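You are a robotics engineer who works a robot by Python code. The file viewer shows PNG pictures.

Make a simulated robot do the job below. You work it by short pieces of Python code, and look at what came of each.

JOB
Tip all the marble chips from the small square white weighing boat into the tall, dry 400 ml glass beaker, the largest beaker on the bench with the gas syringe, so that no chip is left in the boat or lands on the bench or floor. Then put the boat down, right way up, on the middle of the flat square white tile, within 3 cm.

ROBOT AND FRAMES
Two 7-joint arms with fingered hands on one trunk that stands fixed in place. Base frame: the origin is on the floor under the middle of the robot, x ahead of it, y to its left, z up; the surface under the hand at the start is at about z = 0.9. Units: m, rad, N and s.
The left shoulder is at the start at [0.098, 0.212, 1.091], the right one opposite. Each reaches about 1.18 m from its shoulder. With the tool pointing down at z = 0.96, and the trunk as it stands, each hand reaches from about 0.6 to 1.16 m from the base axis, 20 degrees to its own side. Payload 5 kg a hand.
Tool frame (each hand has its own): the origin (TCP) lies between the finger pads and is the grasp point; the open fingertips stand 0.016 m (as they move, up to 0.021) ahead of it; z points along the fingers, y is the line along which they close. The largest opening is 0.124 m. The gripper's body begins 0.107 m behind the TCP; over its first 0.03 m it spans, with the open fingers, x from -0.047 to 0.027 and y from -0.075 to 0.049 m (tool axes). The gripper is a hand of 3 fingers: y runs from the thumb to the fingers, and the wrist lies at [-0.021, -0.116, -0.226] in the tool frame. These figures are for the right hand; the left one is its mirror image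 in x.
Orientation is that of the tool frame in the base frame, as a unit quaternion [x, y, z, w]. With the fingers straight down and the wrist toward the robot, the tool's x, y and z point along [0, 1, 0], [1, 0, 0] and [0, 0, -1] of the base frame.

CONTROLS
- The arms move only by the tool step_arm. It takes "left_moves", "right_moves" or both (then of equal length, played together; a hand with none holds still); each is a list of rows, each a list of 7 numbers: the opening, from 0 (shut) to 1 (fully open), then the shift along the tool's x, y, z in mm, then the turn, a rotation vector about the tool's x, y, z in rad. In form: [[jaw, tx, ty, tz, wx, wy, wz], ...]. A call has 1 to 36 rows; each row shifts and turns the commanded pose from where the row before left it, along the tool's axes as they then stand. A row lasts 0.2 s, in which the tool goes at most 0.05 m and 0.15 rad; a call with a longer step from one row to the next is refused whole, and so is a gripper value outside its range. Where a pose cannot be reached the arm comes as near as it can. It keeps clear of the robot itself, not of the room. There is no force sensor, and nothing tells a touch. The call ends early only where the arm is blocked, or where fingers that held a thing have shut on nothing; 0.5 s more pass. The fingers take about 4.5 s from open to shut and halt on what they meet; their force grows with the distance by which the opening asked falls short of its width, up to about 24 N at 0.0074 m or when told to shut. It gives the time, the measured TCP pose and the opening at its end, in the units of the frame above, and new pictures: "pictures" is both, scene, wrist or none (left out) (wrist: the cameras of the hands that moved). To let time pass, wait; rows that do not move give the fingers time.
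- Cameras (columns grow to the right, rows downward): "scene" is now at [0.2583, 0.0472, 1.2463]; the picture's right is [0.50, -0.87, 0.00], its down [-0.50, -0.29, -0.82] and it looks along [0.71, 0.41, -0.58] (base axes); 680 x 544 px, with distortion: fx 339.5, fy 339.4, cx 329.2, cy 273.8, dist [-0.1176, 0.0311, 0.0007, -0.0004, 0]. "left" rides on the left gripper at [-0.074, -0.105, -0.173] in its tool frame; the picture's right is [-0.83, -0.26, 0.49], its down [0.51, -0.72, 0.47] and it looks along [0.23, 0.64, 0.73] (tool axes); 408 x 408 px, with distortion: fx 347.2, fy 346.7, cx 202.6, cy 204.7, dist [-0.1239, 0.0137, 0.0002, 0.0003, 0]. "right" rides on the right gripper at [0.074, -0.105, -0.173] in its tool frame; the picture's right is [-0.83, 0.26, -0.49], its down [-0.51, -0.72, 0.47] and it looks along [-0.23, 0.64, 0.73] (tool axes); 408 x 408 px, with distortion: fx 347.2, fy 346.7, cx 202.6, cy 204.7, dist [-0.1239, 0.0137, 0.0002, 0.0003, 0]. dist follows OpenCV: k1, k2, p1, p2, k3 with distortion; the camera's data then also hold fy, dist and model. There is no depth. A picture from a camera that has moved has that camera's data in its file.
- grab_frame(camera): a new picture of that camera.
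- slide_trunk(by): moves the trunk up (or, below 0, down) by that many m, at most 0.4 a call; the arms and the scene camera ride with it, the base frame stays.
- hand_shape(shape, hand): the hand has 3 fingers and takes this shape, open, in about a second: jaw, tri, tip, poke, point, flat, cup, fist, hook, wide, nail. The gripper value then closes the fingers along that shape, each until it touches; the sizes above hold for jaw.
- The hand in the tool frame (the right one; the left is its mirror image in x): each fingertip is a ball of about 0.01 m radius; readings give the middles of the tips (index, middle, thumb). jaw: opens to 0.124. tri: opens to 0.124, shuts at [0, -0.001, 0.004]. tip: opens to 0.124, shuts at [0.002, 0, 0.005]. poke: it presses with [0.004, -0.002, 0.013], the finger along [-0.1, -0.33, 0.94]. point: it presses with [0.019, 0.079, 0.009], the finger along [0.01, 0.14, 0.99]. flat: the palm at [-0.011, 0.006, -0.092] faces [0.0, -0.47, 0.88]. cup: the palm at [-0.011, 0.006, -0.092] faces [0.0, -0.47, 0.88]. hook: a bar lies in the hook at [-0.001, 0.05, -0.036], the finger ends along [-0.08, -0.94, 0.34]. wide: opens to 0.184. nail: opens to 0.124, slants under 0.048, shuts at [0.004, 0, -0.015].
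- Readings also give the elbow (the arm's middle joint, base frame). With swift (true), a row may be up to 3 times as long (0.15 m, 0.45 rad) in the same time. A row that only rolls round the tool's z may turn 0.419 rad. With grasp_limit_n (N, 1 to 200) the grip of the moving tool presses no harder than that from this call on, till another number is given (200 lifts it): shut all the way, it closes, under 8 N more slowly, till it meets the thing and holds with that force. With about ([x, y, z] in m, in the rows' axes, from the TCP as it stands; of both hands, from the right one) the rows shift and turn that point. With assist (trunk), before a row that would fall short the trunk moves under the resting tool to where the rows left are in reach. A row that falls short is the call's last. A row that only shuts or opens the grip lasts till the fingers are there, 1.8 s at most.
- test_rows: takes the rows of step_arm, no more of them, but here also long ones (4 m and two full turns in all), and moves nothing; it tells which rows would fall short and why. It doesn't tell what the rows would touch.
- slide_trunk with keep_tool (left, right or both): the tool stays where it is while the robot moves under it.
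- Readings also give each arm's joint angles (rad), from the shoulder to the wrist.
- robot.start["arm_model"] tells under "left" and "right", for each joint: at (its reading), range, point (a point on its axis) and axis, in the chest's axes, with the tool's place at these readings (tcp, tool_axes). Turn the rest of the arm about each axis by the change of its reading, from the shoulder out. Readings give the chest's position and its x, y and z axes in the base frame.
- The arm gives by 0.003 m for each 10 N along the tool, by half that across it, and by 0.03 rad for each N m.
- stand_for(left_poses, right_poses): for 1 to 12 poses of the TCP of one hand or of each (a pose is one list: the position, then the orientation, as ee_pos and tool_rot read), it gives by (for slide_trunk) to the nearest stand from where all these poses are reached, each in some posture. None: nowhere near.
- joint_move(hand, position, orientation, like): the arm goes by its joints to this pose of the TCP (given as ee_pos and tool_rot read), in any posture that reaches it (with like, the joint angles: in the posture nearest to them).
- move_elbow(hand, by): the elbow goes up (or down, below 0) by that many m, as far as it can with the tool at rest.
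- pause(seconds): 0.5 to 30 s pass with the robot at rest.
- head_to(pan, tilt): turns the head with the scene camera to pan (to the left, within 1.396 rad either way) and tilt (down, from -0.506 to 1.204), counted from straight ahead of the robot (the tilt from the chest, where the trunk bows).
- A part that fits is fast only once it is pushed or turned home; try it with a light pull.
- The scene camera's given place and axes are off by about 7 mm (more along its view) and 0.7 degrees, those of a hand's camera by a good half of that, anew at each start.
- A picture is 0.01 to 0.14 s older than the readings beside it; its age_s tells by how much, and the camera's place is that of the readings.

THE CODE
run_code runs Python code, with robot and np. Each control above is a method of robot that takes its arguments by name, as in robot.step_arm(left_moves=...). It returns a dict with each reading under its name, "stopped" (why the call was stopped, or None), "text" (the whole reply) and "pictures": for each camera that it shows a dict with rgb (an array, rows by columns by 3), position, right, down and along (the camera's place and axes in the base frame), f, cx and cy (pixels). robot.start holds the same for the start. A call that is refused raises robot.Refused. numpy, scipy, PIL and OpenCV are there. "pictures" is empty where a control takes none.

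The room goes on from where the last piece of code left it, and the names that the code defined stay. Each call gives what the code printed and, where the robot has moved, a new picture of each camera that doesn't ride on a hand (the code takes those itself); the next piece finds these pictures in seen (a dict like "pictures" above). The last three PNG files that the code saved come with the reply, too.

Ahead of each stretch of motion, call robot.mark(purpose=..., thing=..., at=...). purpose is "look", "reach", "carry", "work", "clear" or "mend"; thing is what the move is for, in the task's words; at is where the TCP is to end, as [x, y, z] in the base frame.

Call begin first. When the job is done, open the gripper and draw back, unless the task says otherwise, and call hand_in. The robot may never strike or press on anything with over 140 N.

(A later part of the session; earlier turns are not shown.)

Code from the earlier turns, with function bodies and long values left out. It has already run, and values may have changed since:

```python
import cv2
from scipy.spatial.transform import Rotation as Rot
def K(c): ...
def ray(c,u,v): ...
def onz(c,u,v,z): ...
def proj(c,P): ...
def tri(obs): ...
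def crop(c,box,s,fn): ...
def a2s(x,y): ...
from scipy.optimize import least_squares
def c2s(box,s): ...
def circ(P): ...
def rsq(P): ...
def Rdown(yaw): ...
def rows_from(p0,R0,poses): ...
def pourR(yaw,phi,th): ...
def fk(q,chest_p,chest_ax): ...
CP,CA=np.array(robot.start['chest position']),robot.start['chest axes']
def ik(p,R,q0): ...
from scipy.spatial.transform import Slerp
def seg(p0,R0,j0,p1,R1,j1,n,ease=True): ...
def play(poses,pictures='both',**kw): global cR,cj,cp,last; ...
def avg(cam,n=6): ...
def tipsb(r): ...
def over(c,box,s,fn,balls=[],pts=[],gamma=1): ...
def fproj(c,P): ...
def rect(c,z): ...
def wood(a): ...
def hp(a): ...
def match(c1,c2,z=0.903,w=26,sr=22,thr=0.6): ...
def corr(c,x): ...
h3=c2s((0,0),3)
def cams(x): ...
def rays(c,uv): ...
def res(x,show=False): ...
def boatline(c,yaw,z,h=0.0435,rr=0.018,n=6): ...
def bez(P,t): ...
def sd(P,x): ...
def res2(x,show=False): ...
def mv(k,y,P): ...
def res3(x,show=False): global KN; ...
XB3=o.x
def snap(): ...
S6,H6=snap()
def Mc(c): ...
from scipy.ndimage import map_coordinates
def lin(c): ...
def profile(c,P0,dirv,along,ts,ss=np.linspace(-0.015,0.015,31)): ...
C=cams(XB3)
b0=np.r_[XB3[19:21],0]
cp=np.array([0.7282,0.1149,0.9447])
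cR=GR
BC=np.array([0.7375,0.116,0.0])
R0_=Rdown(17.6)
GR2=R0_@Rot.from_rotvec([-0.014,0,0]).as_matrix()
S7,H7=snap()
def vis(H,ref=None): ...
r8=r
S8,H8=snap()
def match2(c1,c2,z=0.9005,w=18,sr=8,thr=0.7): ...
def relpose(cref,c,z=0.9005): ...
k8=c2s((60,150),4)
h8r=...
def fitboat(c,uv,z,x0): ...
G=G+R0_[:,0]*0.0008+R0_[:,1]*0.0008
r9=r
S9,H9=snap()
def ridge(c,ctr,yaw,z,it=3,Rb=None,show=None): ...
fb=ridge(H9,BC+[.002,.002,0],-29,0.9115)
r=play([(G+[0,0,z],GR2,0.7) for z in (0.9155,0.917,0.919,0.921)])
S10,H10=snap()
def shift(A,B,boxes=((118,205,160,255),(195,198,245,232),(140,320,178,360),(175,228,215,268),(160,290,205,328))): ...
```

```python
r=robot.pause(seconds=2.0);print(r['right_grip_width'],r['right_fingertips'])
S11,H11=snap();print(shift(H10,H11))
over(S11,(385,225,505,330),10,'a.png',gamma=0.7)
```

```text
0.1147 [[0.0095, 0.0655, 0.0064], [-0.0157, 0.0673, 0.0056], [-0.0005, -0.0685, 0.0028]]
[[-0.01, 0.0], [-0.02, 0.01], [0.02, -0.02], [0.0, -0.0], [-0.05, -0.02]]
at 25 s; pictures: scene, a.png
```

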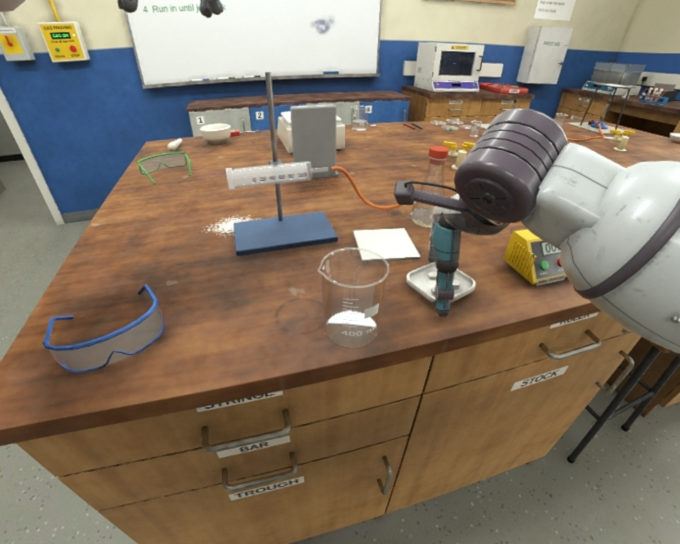

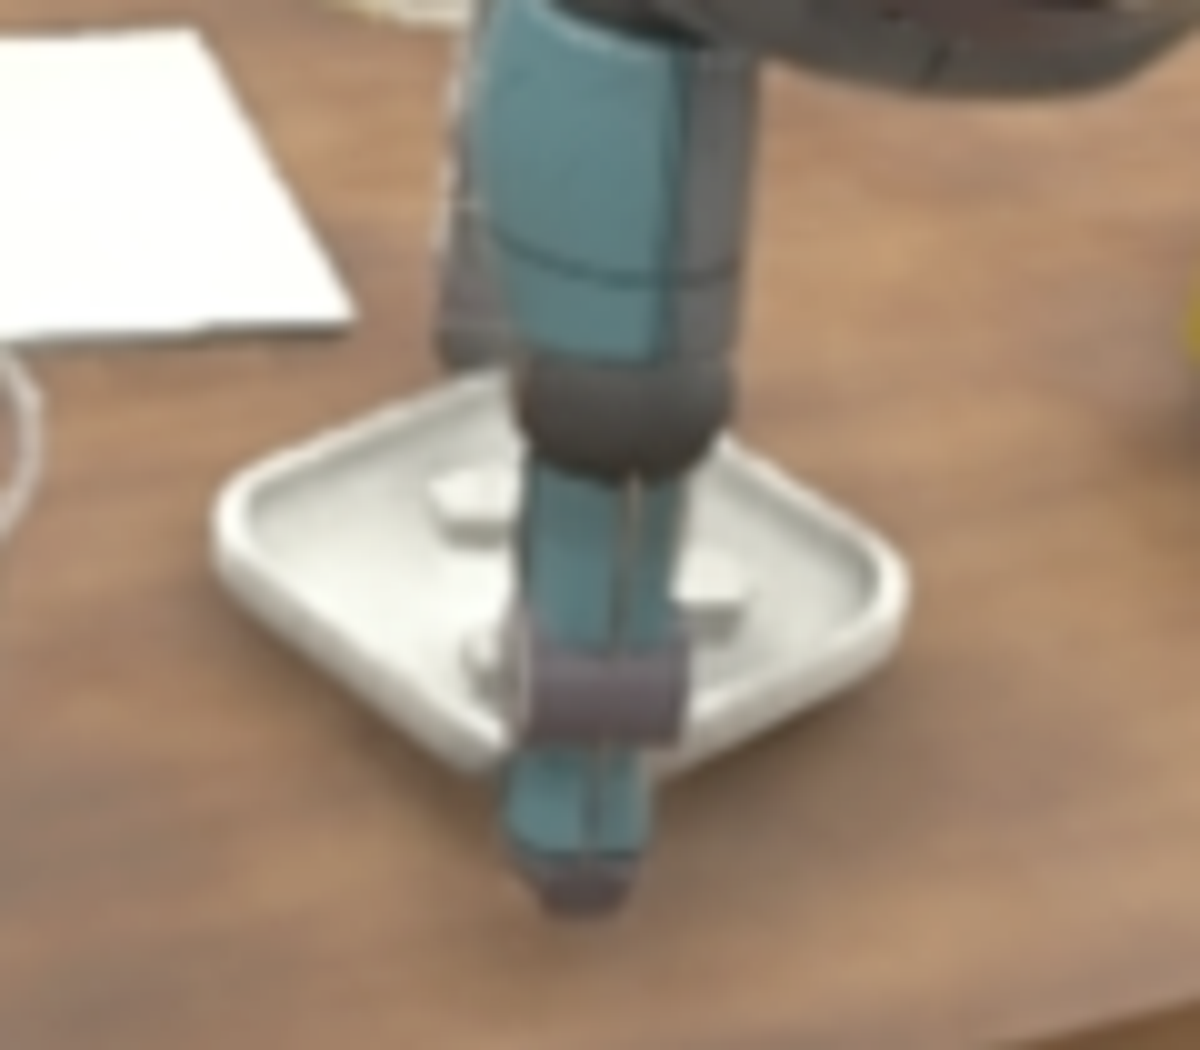

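```python
r=play([(G+[0,0,z],GR2,0.7) for z in (0.923,0.927,0.931,0.934)]);r12=r
S12,H12=snap();print(shift(H11,H12))
BK=np.array([0.585,0.2015,1.008]);lip_t=np.array([-0.063,0.0,0.002])
def pour_pose(th,yaw=17.6,phi=5):
    Q=pourR(yaw,phi,th);a=np.radians(yaw-90+phi);u=np.array([np.cos(a),np.sin(a),0])
    h=np.interp(th,[0,20,45,70,90,115,140],[0.032,0.025,0.012,0.0,-0.006,-0.007,-0.003])
    d=np.interp(th,[0,45,90,115,140],[0.0,-0.002,-0.008,-0.012,-0.014])
    return BK+u*d+[0,0,h]-Q@lip_t,Q
bp=[]
for k in range(4):
    a,b=[0.0625*np.array([np.cos(t),np.sin(t)]) for t in (k*np.pi/2+0.045,(k+1)*np.pi/2+0.045)]
    for s in np.linspace(0,1,25):
        for sc,zz in ((1,0),(1,0.01),(.75,.01),(.5,.01),(.25,.01)):
            xy=(a*(1-s)+b*s)*sc;bp.append([xy[0]-0.001,xy[1]+0.003,0.005+zz+0.05*xy[0]])
bp=np.array(bp)
def dbeak(P):
    rad=np.linalg.norm(P[:,:2]-BK[:2],axis=1);return np.hypot(np.maximum(np.abs(rad-0.04)-0.0025,0),np.maximum(P[:,2]-BK[2],0)).min()
ths=[15,30,45,60,75,90,105,120,130,140]
poses=[(G+[-0.02,0.02,1.04],GR2,.7)]+[(*pour_pose(t),.7) for t in ths]
print(robot.test_rows(right_moves=rows_from(cp,cR,poses))['text'])
q=np.array(r['right_joint angles'])
for t,(p,Q,_) in zip([0]+ths,poses):
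    q,e=ik(np.array(p),Q,q);pts=fk(q,CP,CA)[2]
    print(t,np.round(p,3),np.round(q,2),round(e,3),'elb',np.round(pts[3],2),'wr',np.round(pts[5],2),'edge',[round((0.693-w[0]-w[1])/1.414,3) for w in (pts[5],pts[6])],'clr',round(dbeak(bp@Q.T+p),4))
over(H12,(60,150,320,408),4,'b.png',gamma=0.7)
```

```text
stopped None t 26.1
pos [0.7368, 0.1197, 0.9349] err [0.0003 0.0013 0.0009] rot err [ 0.0016 -0.0033 -0.001 ]
right_grip_width 0.1147
right_fingertips [[0.0095, 0.0655, 0.0064], [-0.0157, 0.0673, 0.0056], [-0.0005, -0.0685, 0.0028]]
right_joint angles [2.046, 0.374, -1.251, 1.876, 0.913, -1.569, 1.072]
right_elbow [0.5497, -0.3542, 1.0375]
chest position [0.0822, -0.0004, 1.103]
tips base [[0.7964 0.1486 0.9293]
 [0.8058 0.1252 0.9302]
 [0.6717 0.0984 0.9313]]
[[-0.07, 0.0], [-0.01, -0.07], [-0.27, 0.25], [0.04, -0.01], [-0.02, -0.02]]
every row is in reach
right fingertips at the last pose, as now bent (base frame): [[0.664, 0.197, 1.051], [0.656, 0.215, 1.034], [0.541, 0.142, 1.051]]
0 [0.717 0.138 1.04 ] [ 2.18  0.31 -1.17  1.84  1.04 -1.68  1.08] 0.0 elb [ 0.56 -0.32  1.09] wr [0.61 0.08 1.26] edge [np.float64(0.001), np.float64(-0.029)] clr 0.0635
15 [0.567 0.26  1.053] [ 2.13  0.12 -1.1   2.    1.07 -1.73  1.47] 0.0 elb [ 0.58 -0.24  1.07] wr [0.49 0.15 1.27] edge [np.float64(0.04), np.float64(0.007)] clr 0.0214
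30 [0.569 0.254 1.061] [ 1.99  0.19 -1.    2.06  1.06 -1.58  1.52] 0.0 elb [ 0.57 -0.27  1.01] wr [0.51 0.1  1.25] edge [np.float64(0.063), np.float64(0.025)] clr 0.0198
45 [0.573 0.245 1.066] [ 1.84  0.26 -0.9   2.11  1.06 -1.42  1.55] 0.0 elb [ 0.54 -0.31  0.95] wr [0.53 0.05 1.22] edge [np.float64(0.084), np.float64(0.042)] clr 0.0174
60 [0.577 0.235 1.068] [ 1.67  0.3  -0.81  2.14  1.06 -1.24  1.56] 0.0 elb [ 0.51 -0.33  0.88] wr [0.55 0.   1.17] edge [np.float64(0.101), np.float64(0.056)] clr 0.015
75 [0.582 0.222 1.068] [ 1.5   0.32 -0.72  2.16  1.08 -1.05  1.55] 0.0 elb [ 0.47 -0.34  0.81] wr [ 0.56 -0.03  1.12] edge [np.float64(0.114), np.float64(0.067)] clr 0.0135
90 [0.588 0.209 1.065] [ 1.33  0.31 -0.66  2.16  1.14 -0.85  1.51] 0.0 elb [ 0.42 -0.33  0.75] wr [ 0.57 -0.04  1.05] edge [np.float64(0.121), np.float64(0.074)] clr 0.0133
105 [0.593 0.196 1.062] [ 1.18  0.27 -0.61  2.13  1.25 -0.66  1.43] 0.001 elb [ 0.36 -0.32  0.71] wr [ 0.57 -0.05  0.99] edge [np.float64(0.122), np.float64(0.075)] clr 0.0154
120 [0.598 0.184 1.055] [ 1.03  0.2  -0.57  2.1   1.45 -0.51  1.25] 0.001 elb [ 0.31 -0.29  0.67] wr [ 0.56 -0.04  0.93] edge [np.float64(0.117), np.float64(0.072)] clr 0.0156
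130 [0.601 0.177 1.05 ] [ 0.93  0.1  -0.53  2.07  1.62 -0.48  1.08] 0.001 elb [ 0.27 -0.24  0.64] wr [ 0.56 -0.02  0.9 ] edge [np.float64(0.111), np.float64(0.067)] clr 0.0152
140 [0.604 0.171 1.044] [ 0.82 -0.03 -0.47  2.03  1.78 -0.51  0.91] 0.001 elb [ 0.22 -0.18  0.63] wr [0.55 0.   0.86] edge [np.float64(0.103), np.float64(0.061)] clr 0.0144
at 26 s; pictures: scene, b.png
```

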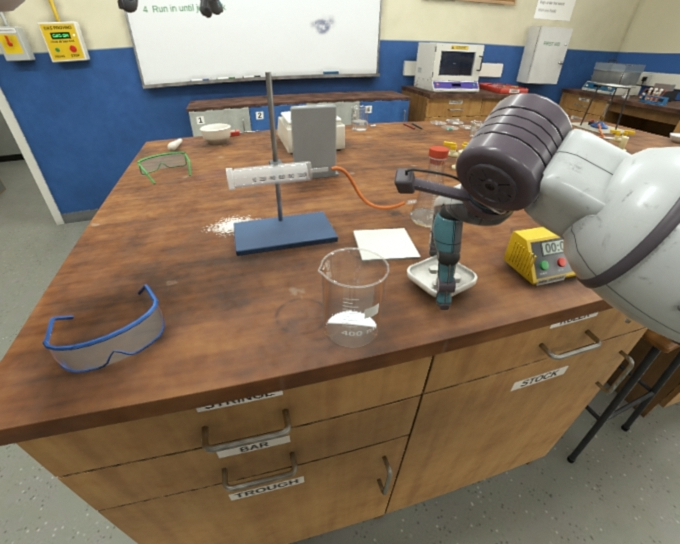

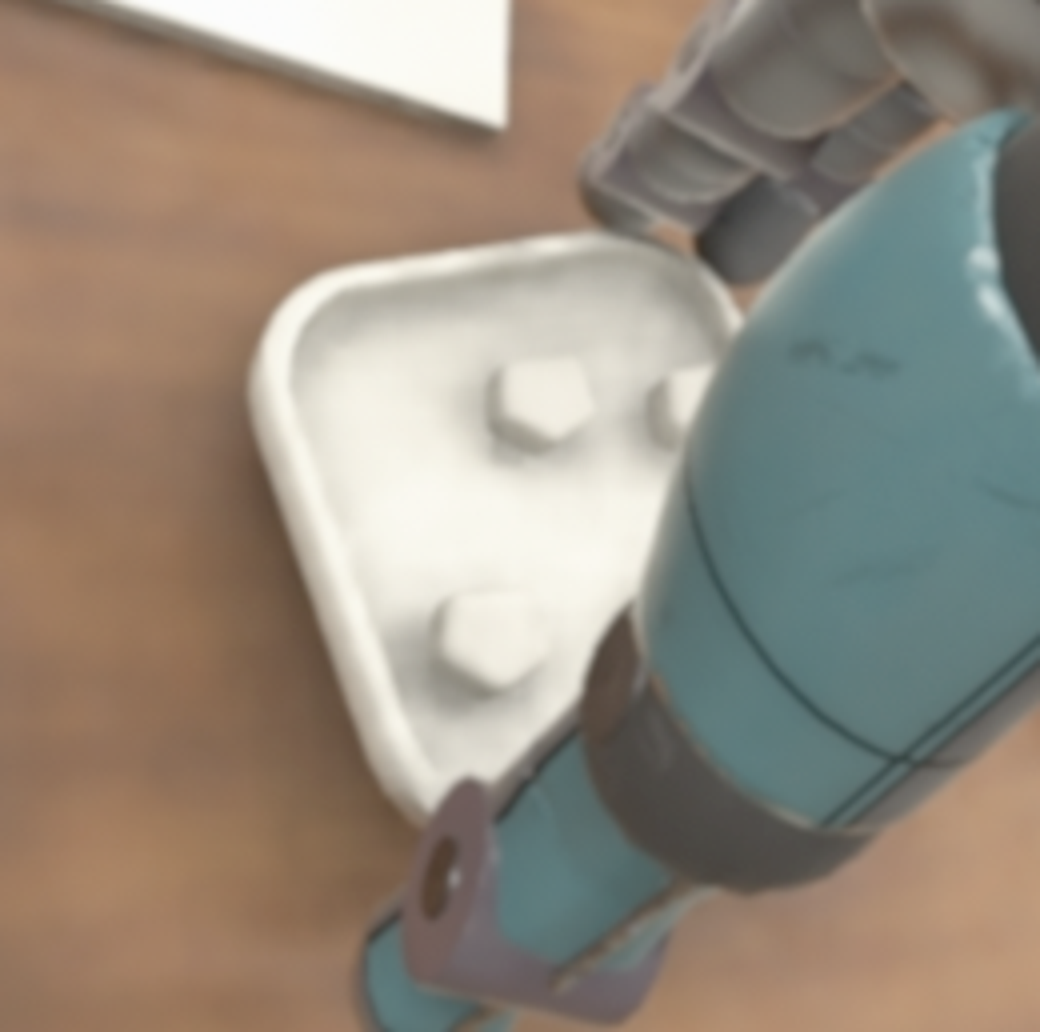

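```python
def PP(th): return pour_pose(th,yaw=np.interp(th,[15,130],[17.6,11]),phi=3)
pE,QE=PP(15)
ctrl=[cp,cp+[0,0,0.125],cp+[-0.02,0.015,0.135],pE]
tt=np.linspace(0,1,400);B_=np.array([bez(ctrl,t) for t in tt]);sB=np.r_[0,np.cumsum(np.linalg.norm(np.diff(B_,axis=0),axis=1))];print(sB[-1]);sB/=sB[-1]
sl=Slerp([0,1],Rot.from_matrix([cR,QE]));n=20;poses=[]
for i in range(1,n+1):
    t=i/n;s=0.15*t+0.85*(3*t*t-2*t**3);p=bez(ctrl,np.interp(s,sB,tt));Q=sl(np.clip((s-0.5)/0.5,0,1)**2).as_matrix();poses.append((p,Q,0.7))
tp=np.array(r['right_fingertips'])
cl=[min(dbeak(bp@Q.T+p),dbeak(tp@Q.T+p)-0.012) for p,Q,_ in poses];print(np.round(cl,3))
assert min(cl)>0.017
robot.mark(purpose='carry',thing='weighing boat with marble chips',at=list(map(float,pE)))
r=play(poses);r13=r
S13,H13=snap();print(shift(H12,H13))
ring=BK+0.0412*np.c_[np.cos(np.linspace(0,6.28,40)),np.sin(np.linspace(0,6.28,40)),np.zeros(40)]
over(S13,(230,160,420,355),6,'a.png',gamma=0.8,pts=np.r_[ring,[cp+cR@lip_t]])
over(H13,(0,0,408,408),3,'b.png',gamma=0.8,pts=ring)
```

```text
0.310513761949714
[0.081 0.081 0.081 0.08  0.078 0.075 0.069 0.061 0.05  0.039 0.034 0.034
 0.035 0.034 0.03  0.026 0.026 0.024 0.023 0.022]
stopped None t 30.6
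pos [0.5675, 0.259, 1.0543] err [ 0.0008 -0.0007  0.0013] rot err [-0.0006  0.0003 -0.0037]
right_grip_width 0.1146
right_fingertips [[0.0095, 0.0655, 0.0064], [-0.0157, 0.0673, 0.0056], [-0.0005, -0.0685, 0.0028]]
right_joint angles [2.224, 0.164, -1.197, 2.002, 1.127, -1.625, 1.527]
right_elbow [0.5755, -0.2596, 1.1173]
chest position [0.0817, -0.0017, 1.1039]
tips base [[0.6265 0.2894 1.0498]
 [0.6356 0.2666 1.044 ]
 [0.5022 0.2382 1.0523]]
[[-0.71, 0.35], [-0.14, -0.08], [-1.08, 0.79], [-0.18, 0.18], [-0.14, 0.18]]
at 31 s; pictures: scene, a.png, b.png
```

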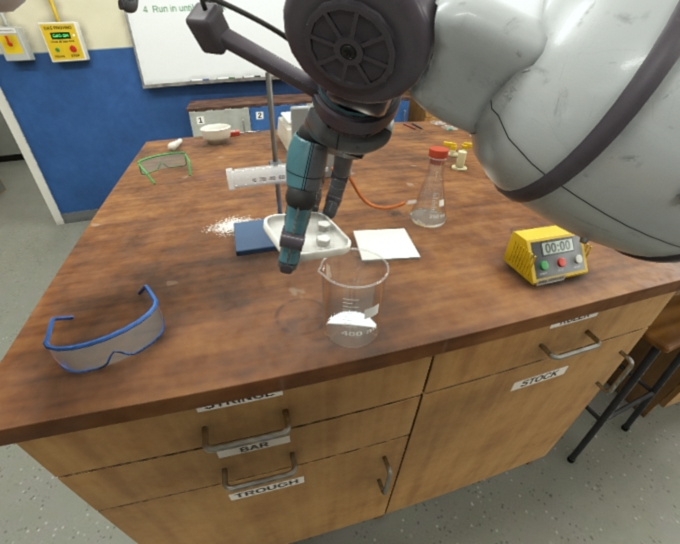

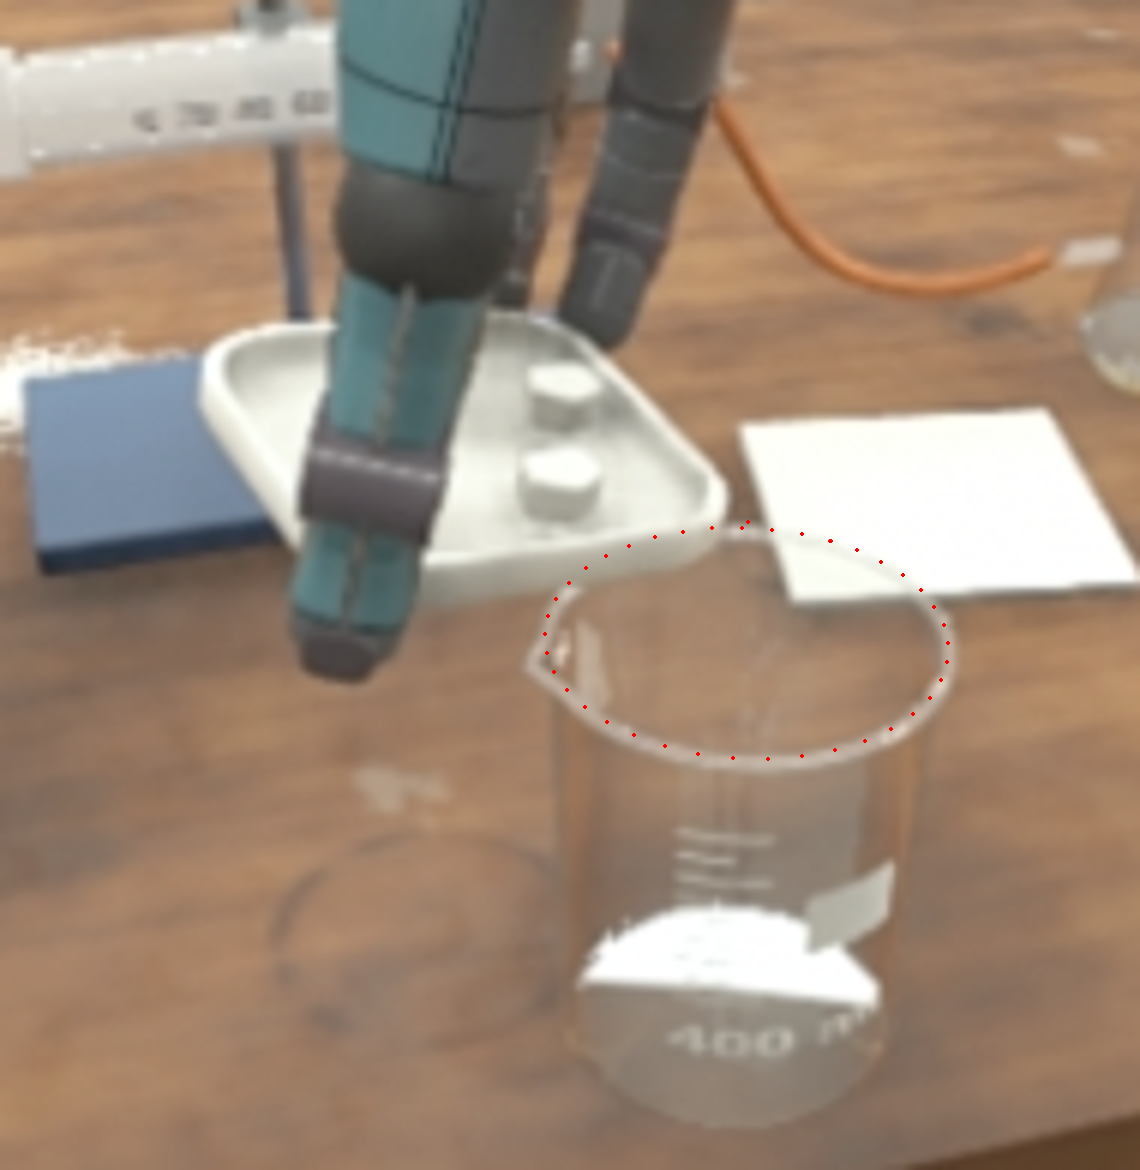

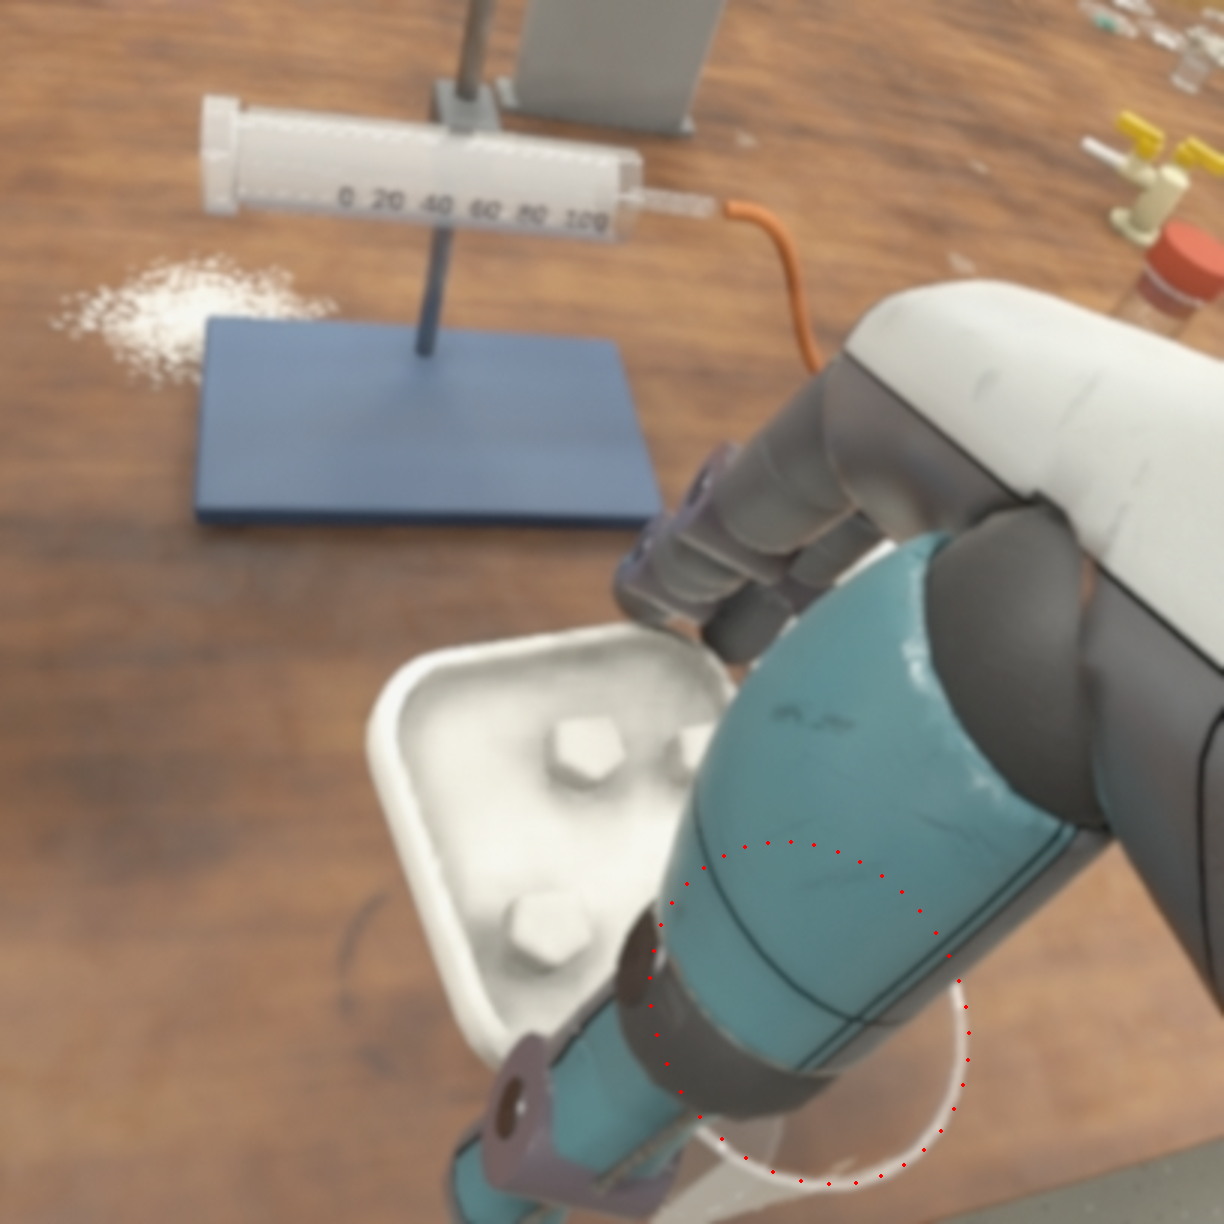

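```python
robot.mark(purpose='work',thing='tip marble chips into the 400 ml beaker',at=list(map(float,PP(125)[0])))
ths=[16.5]+list(np.arange(19,74,3.0))+[75]
r=play([(*PP(t),0.7) for t in ths]);r14=r
S14,H14=snap();print(shift(H12,H14))
over(S14,(270,160,460,355),6,'a.png',gamma=0.9,pts=[cp+cR@lip_t])
over(H14,(0,0,408,408),3,'b.png',gamma=0.9,pts=ring)
```

```text
stopped None t 35.2
pos [0.5824, 0.2219, 1.0689] err [ 0.0003 -0.      0.0011] rot err [ 0.0019 -0.0014 -0.0015]
right_grip_width 0.1146
right_fingertips [[0.0095, 0.0655, 0.0064], [-0.0157, 0.0673, 0.0056], [-0.0005, -0.0685, 0.0028]]
right_joint angles [1.609, 0.433, -0.885, 2.211, 0.944, -0.906, 1.77]
right_elbow [0.4794, -0.3884, 0.8638]
chest position [0.0828, -0.0004, 1.1045]
tips base [[0.643  0.2489 1.0731]
 [0.6457 0.242  1.049 ]
 [0.516  0.2049 1.0711]]
[[-1.93, 1.44], [-1.08, 0.15], [-2.32, 4.39], [99.0, 99.0], [-2.34, 2.77]]
at 35 s; pictures: scene, a.png, b.png
```

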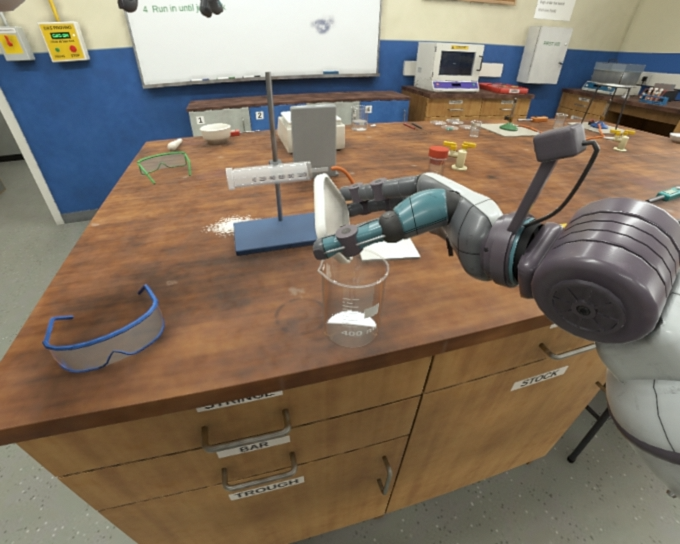

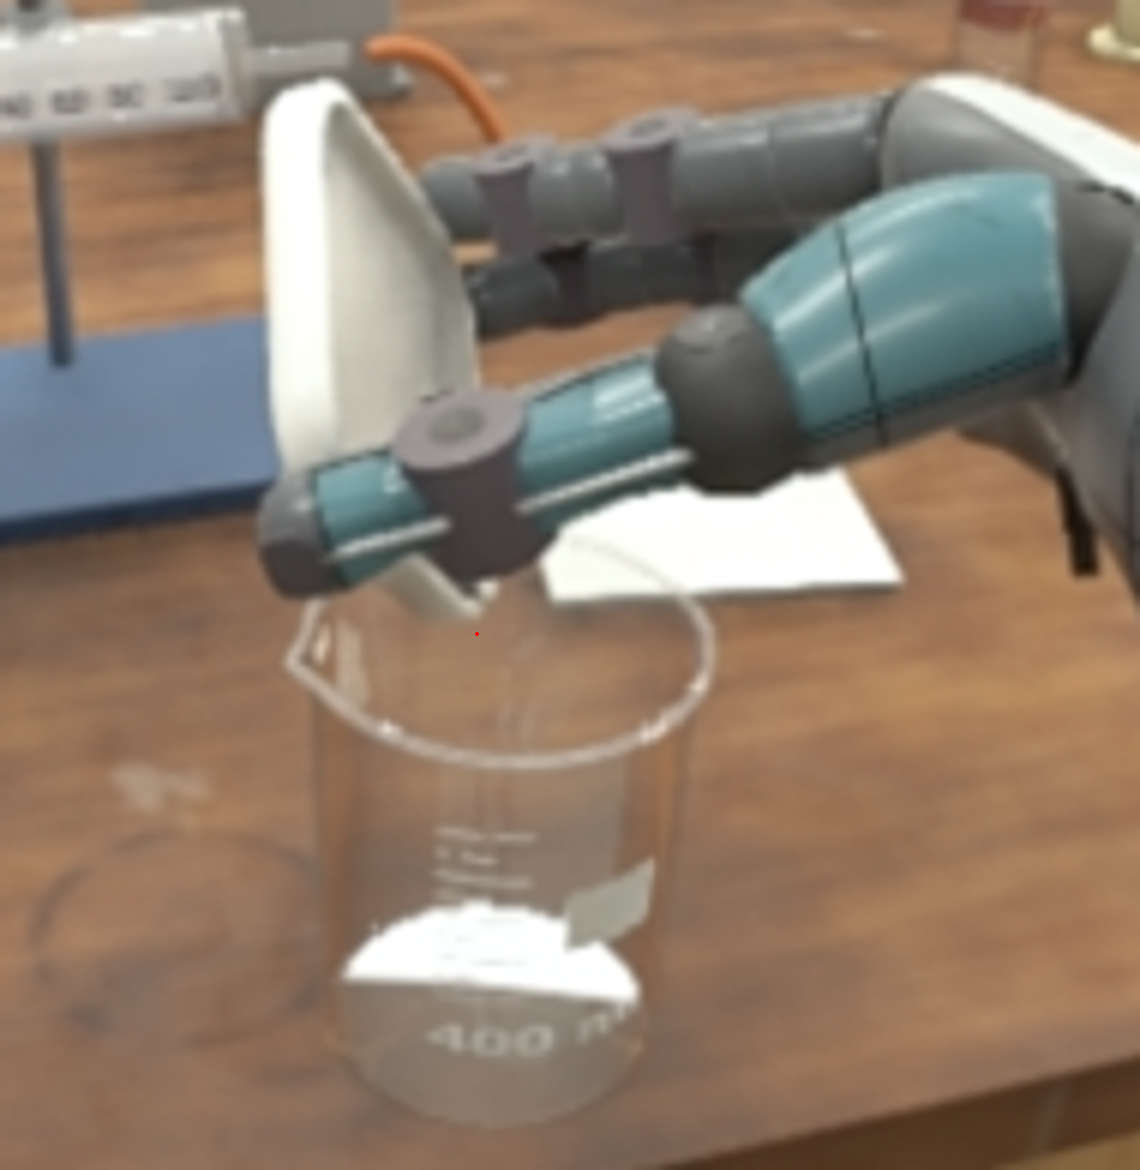

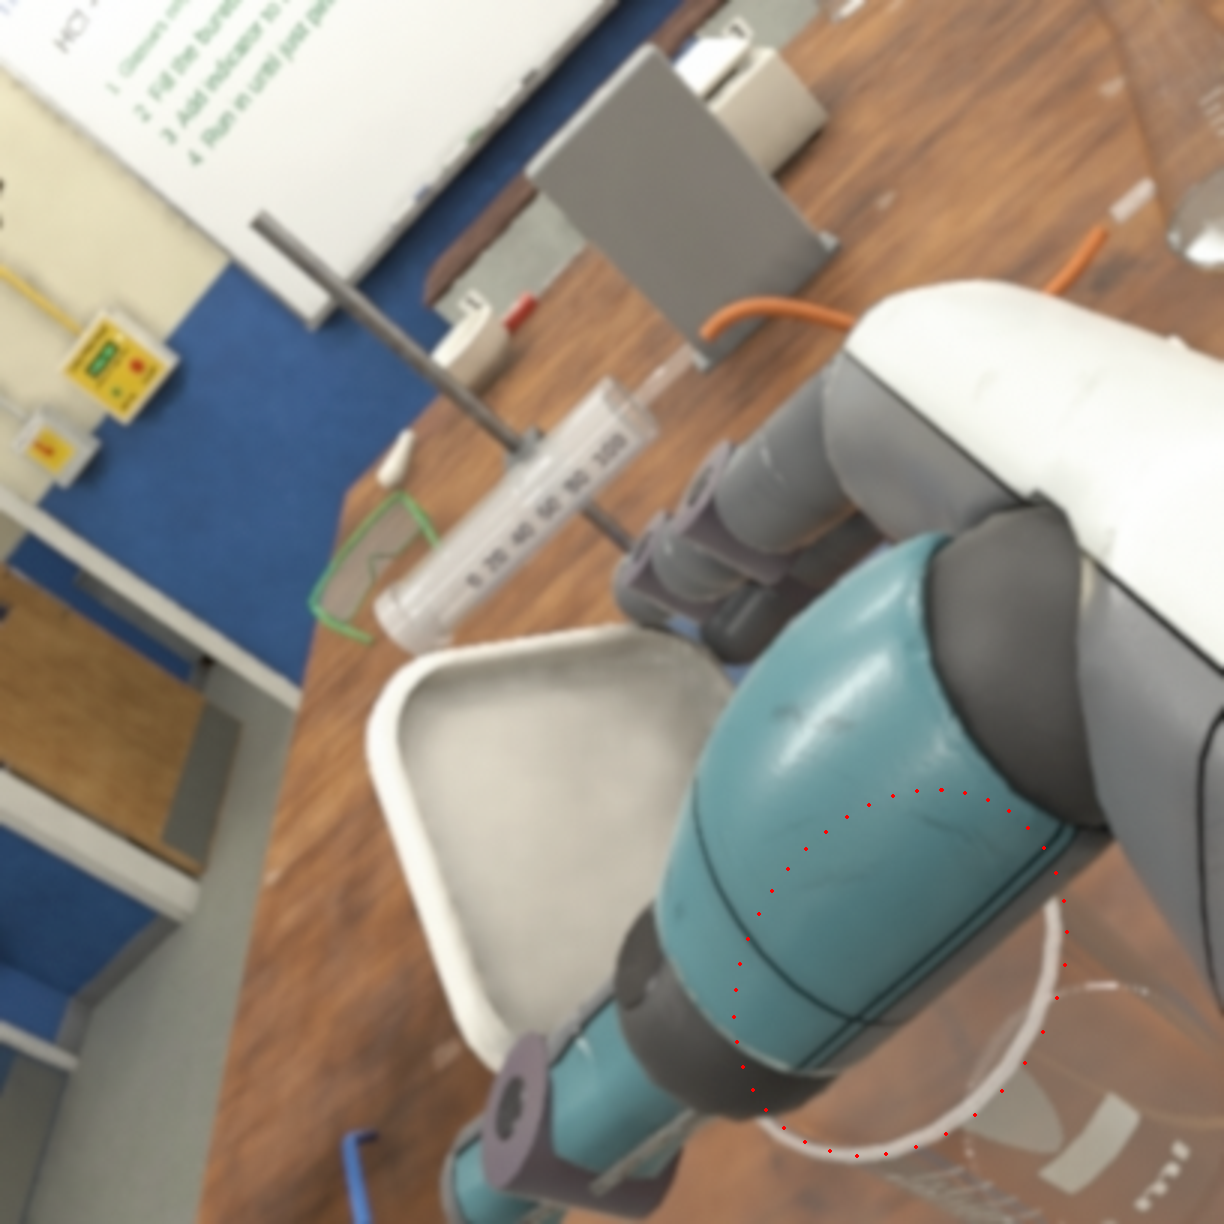

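```python
ths=[76.5]+list(np.arange(79,117,2.5))+[118]
poses=[(*PP(t),0.7) for t in ths]
print(robot.test_rows(right_moves=rows_from(cp,cR,poses))['text'])
r=play(poses);r15=r
S15,H15=snap()
over(S15,(270,160,460,355),6,'a.png',gamma=1.2)
over(H15,(0,0,408,408),3,'b.png',gamma=0.9)
```

```text
every row is in reach
right fingertips at the last pose, as now bent (base frame): [[0.656, 0.203, 1.064], [0.654, 0.214, 1.041], [0.527, 0.167, 1.061]]
stopped None t 39.1
pos [0.5941, 0.1837, 1.0562] err [ 0.0011 -0.0002  0.0001] rot err [ 0.0014 -0.0012  0.0003]
right_grip_width 0.1146
right_fingertips [[0.0095, 0.0655, 0.0064], [-0.0157, 0.0673, 0.0056], [-0.0005, -0.0685, 0.0028]]
right_joint angles [1.119, 0.349, -0.747, 2.173, 0.869, -0.274, 1.801]
right_elbow [0.3385, -0.3543, 0.7005]
chest position [0.0828, -0.0006, 1.1044]
tips base [[0.6571 0.2032 1.0646]
 [0.6547 0.2141 1.0419]
 [0.5277 0.1672 1.0602]]
at 39 s; pictures: scene, a.png, b.png
```

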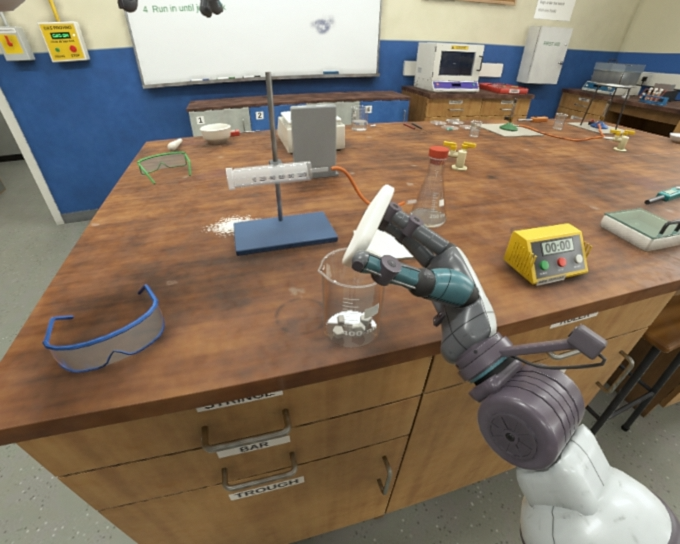

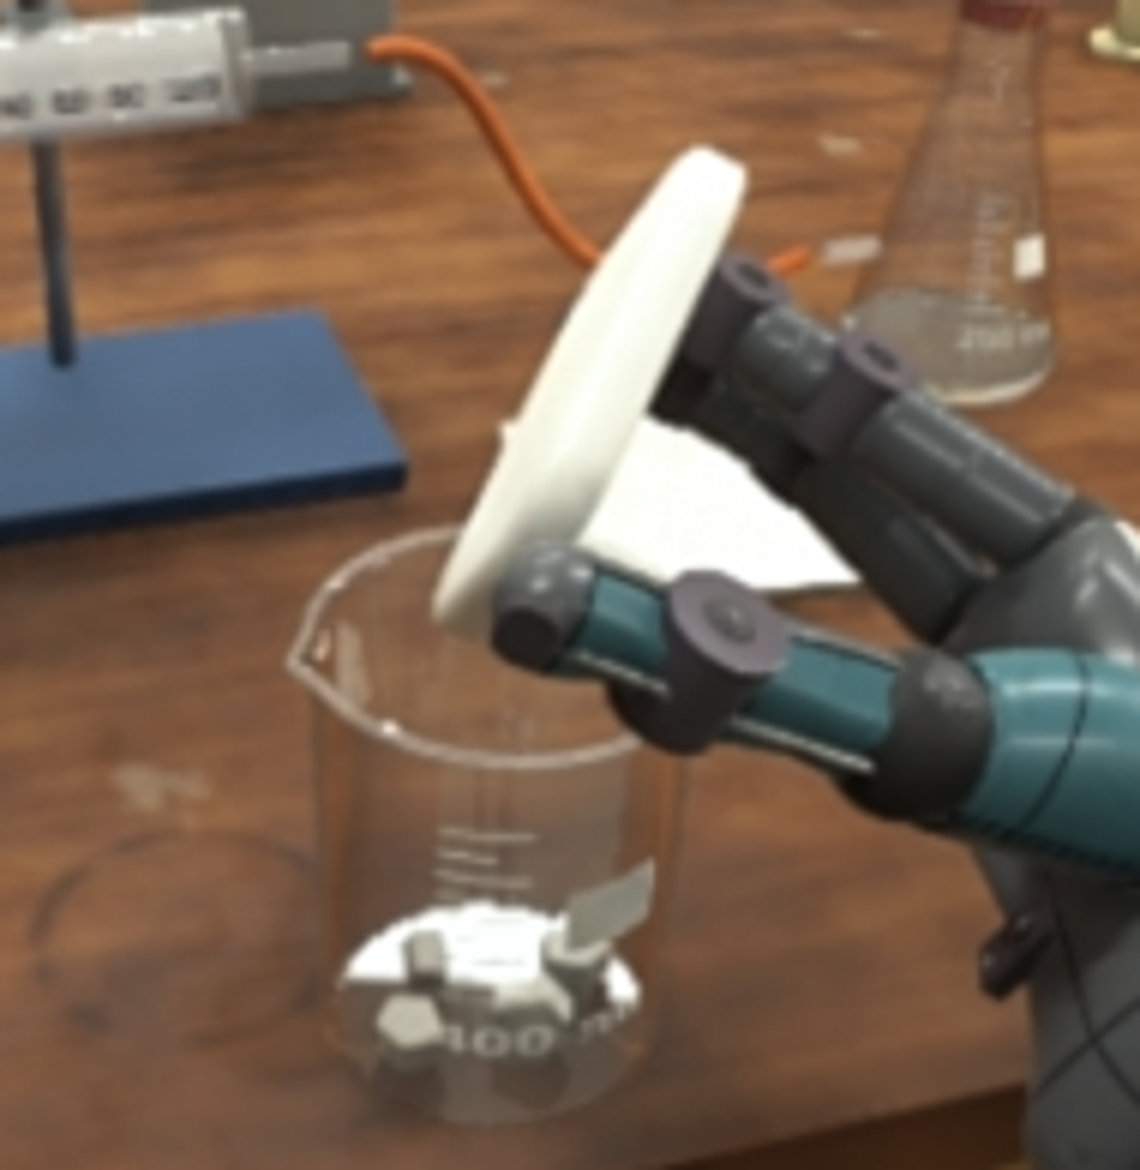

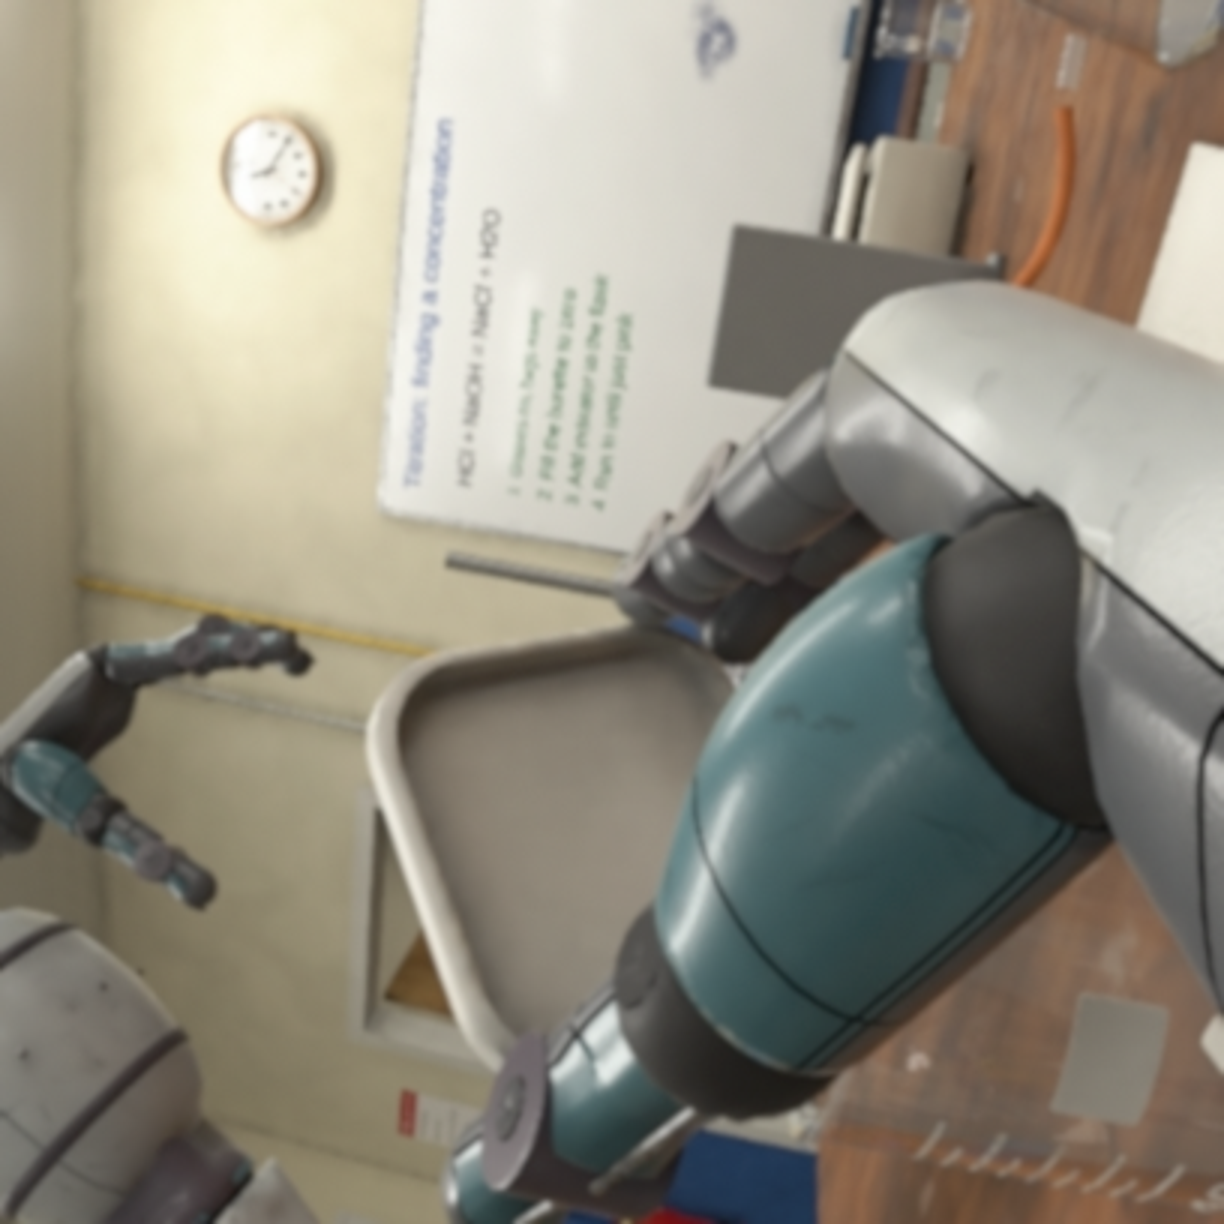

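```python
Sx=avg('scene',10)
over(Sx,(318,300,388,355),16,'a.png',gamma=1.0)
```

```text
at 39 s; pictures: a.png
```

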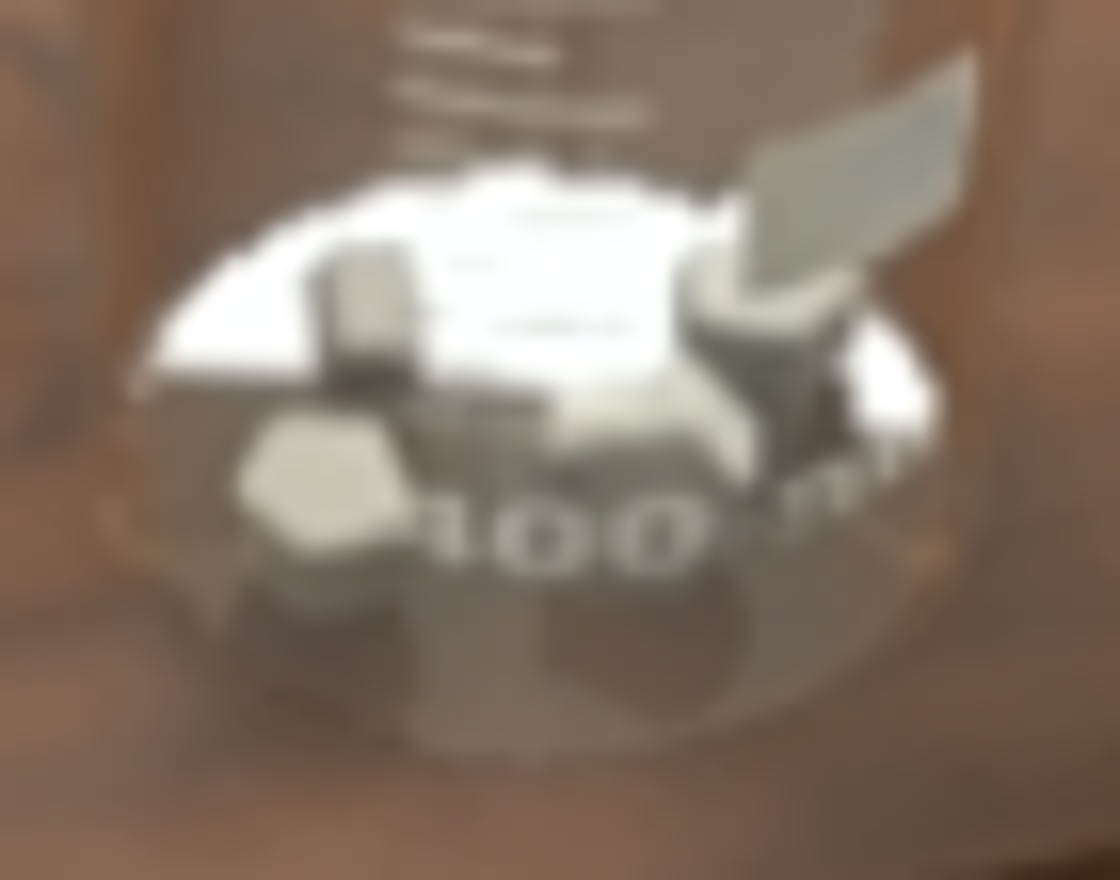

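```python
C=cams(XB3)
def orange(c):
    a=c['rgb'].astype(float);m=(a[...,0]>170)&(a[...,0]>a[...,1]*1.55)&(a[...,1]>a[...,2]*1.45)
    from scipy.ndimage import distance_transform_edt
    return distance_transform_edt(~m)
cs=[C['S'],C['L'],H8,H13];ds=[orange(c) for c in cs]
for p in [(541,10),(542,100),(552,180),(580,235),(625,280),(685,307)]:
    d=ray(C['H1'],*h3(*p));T=np.linspace(0.25,0.8,551);P=C['H1']['position']+T[:,None]*d;e=0
    for c,D in list(zip(cs,ds))[:2]:
        uv=proj(c,P);e=e+map_coordinates(D,[uv[:,1],uv[:,0]],order=1,cval=50)
    print(P[e.argmin()],e.min())
print('tube start',tri([(C['S'],334,167.5),(C['L'],360.5,181),(H13,*h3(725,209))]))
print('syr end',tri([(C['S'],310,171),(C['L'],353,208),(H13,*h3(630,196))]))
print('tube end',tri([(C['S'],405,202.5),(C['H1'],*h3(688,308)),(H8,*h3(670,73))]))
print('flask',onz(C['S'],428,218,0.901))
```

```text
[0.8571 0.3478 1.0036] 2.0115382644347948
[0.8621 0.325  0.9796] 1.357159147903416
[0.8763 0.3116 0.953 ] 0.04306163126143003
[0.8901 0.2941 0.9414] 0.0
[0.9042 0.271  0.9412] 0.0
[0.9251 0.2538 0.9467] 3.247817743846501
tube start (array([0.8299, 0.372 , 1.029 ]), [array([-2.4,  0.3]), array([-0.5, -1.1]), array([2.9, 1.5])])
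syr end (array([0.7983, 0.4022, 1.0287]), [array([-0.6, -0.8]), array([-0.4, -0.6]), array([0.1, 2.1])])
tube end (array([0.9207, 0.2481, 0.9509]), [array([-0.7, -0.6]), array([-0.3,  0.5]), array([1.1, 1.1])])
flask [0.9751 0.2046 0.901 ]
at 39 s; pictures: none, as the robot has not moved
```

```python
TC=np.array([0.8189,0.2467,0.0])
tube=np.array([[0.68,0.52,1.03],[0.7983,0.4022,1.029],[0.83,0.372,1.029],[0.8571,0.3478,1.0036],[0.8621,0.325,0.9796],[0.8763,0.3116,0.953],[0.8901,0.2941,0.9414],[0.9042,0.271,0.9412],[0.9207,0.2481,0.95],[0.955,0.22,0.95]])
tube=np.concatenate([np.linspace(a,b,10) for a,b in zip(tube,tube[1:])])
hp_=np.concatenate([np.linspace(a,b,12) for a,b in [([.009,.072,.004],[.015,.045,-.07]),([-.016,.072,.005],[-.016,.045,-.07]),([0,-.072,.002],[0,-.05,-.09]),([-.022,.045,-.07],[-.025,-.04,-.14])]])
from scipy.spatial.distance import cdist
def plan(yaw):
    Rp=Rdown(yaw)@Rot.from_rotvec([-0.022,0.045,0]).as_matrix()
    P=TC+[-0.002,-0.002,0]-Rdown(yaw)@np.array([-0.001,0.003,0])
    ctrl=[cp,cp+[0.0,0.03,0.07],P+[-0.05,-0.01,1.11],P+[0,0,0.935]]
    B_=np.array([bez(ctrl,t) for t in tt]);sB=np.r_[0,np.cumsum(np.linalg.norm(np.diff(B_,axis=0),axis=1))];sB/=sB[-1]
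    n=26;poses=[]
    for i in range(1,n+1):
        t=i/n;s=0.15*t+0.85*(3*t*t-2*t**3);p=bez(ctrl,np.interp(s**1.25,sB,tt))
        u=min(t/0.88,1);u=0.5*u+0.5*(3*u*u-2*u**3);w=np.clip((t-0.4)/0.55,0,1);w=3*w*w-2*w**3
        Q=pourR(11.69+(yaw-11.69)*w,3,118*(1-u))@Rot.from_rotvec(np.array([-0.022,0.045,0])*u).as_matrix()
        poses.append((p,Q,0.7))
    poses+=[(P+[0,0,z],Rp,0.7) for z in (0.931,0.927,0.924,0.922)]
    return poses,P,Rp
for yaw in (0,-12,-22):
    poses,P,Rp=plan(yaw);rows=np.array(rows_from(cp,cR,poses))
    print(yaw,np.linalg.norm(rows[:,1:4],axis=1).max(),np.linalg.norm(rows[:,4:],axis=1).max(),robot.test_rows(right_moves=rows.tolist())['text'])
    print('beaker',np.round([min(dbeak(bp@Q.T+p),dbeak(hp_@Q.T+p)-0.013) for p,Q,_ in poses],3))
    print('tube',min(cdist(hp_@Q.T+p,tube).min()-0.017 for p,Q,_ in poses))
    q=np.array(r['right_joint angles']);qs=[]
    for p,Q,_ in poses: q,e=ik(p,Q,q);qs.append(q)
    print(np.round(np.array(qs)[:,5],2),np.round(fk(q,CP,CA)[2][3],2),np.round(fk(q,CP,CA)[2][5],2))
```

```text
0 19.452443010619344 0.11031545432231517 every row is in reach
right fingertips at the last pose, as now bent (base frame): [[0.88, 0.254, 0.918], [0.882, 0.229, 0.918], [0.746, 0.245, 0.917]]
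beaker [0.017 0.017 0.019 0.021 0.022 0.023 0.021 0.02  0.023 0.033 0.045 0.054
 0.061 0.054 0.051 0.052 0.057 0.066 0.075 0.084 0.091 0.097 0.101 0.104
 0.106 0.108 0.108 0.108 0.108 0.108]
tube 0.008712422670445995
[-0.32 -0.38 -0.45 -0.52 -0.6  -0.68 -0.76 -0.84 -0.91 -0.98 -1.04 -1.11
 -1.17 -1.23 -1.29 -1.34 -1.39 -1.43 -1.47 -1.5  -1.53 -1.56 -1.57 -1.56
 -1.56 -1.55 -1.55 -1.55 -1.54 -1.54] [ 0.58 -0.21  1.08] [0.69 0.21 1.14]
-12 19.47305700670405 0.11211635720530475 every row is in reach
right fingertips at the last pose, as now bent (base frame): [[0.881, 0.242, 0.918], [0.877, 0.217, 0.918], [0.748, 0.261, 0.917]]
beaker [0.017 0.017 0.019 0.021 0.022 0.023 0.021 0.02  0.023 0.033 0.045 0.054
 0.061 0.054 0.052 0.053 0.059 0.068 0.079 0.088 0.096 0.103 0.108 0.111
 0.113 0.114 0.114 0.114 0.114 0.114]
tube 0.017283232107730112
[-0.32 -0.38 -0.45 -0.52 -0.6  -0.68 -0.76 -0.84 -0.91 -0.98 -1.04 -1.11
 -1.18 -1.25 -1.31 -1.38 -1.44 -1.5  -1.55 -1.6  -1.64 -1.67 -1.69 -1.69
 -1.68 -1.68 -1.67 -1.67 -1.67 -1.67] [ 0.58 -0.18  1.08] [0.69 0.24 1.14]
-22 19.49390988016466 0.11711513611163951 every row is in reach
right fingertips at the last pose, as now bent (base frame): [[0.879, 0.231, 0.918], [0.872, 0.207, 0.918], [0.752, 0.272, 0.917]]
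beaker [0.017 0.017 0.019 0.021 0.022 0.023 0.021 0.02  0.023 0.033 0.045 0.054
 0.061 0.055 0.052 0.055 0.062 0.071 0.083 0.094 0.103 0.11  0.115 0.119
 0.122 0.123 0.123 0.123 0.123 0.123]
tube 0.025681204044528602
[-0.32 -0.38 -0.45 -0.52 -0.6  -0.68 -0.76 -0.84 -0.91 -0.98 -1.04 -1.12
 -1.19 -1.26 -1.34 -1.41 -1.49 -1.56 -1.62 -1.68 -1.73 -1.76 -1.79 -1.79
 -1.78 -1.78 -1.77 -1.77 -1.77 -1.77] [ 0.57 -0.16  1.08] [0.69 0.26 1.14]
at 39 s; pictures: scene
```

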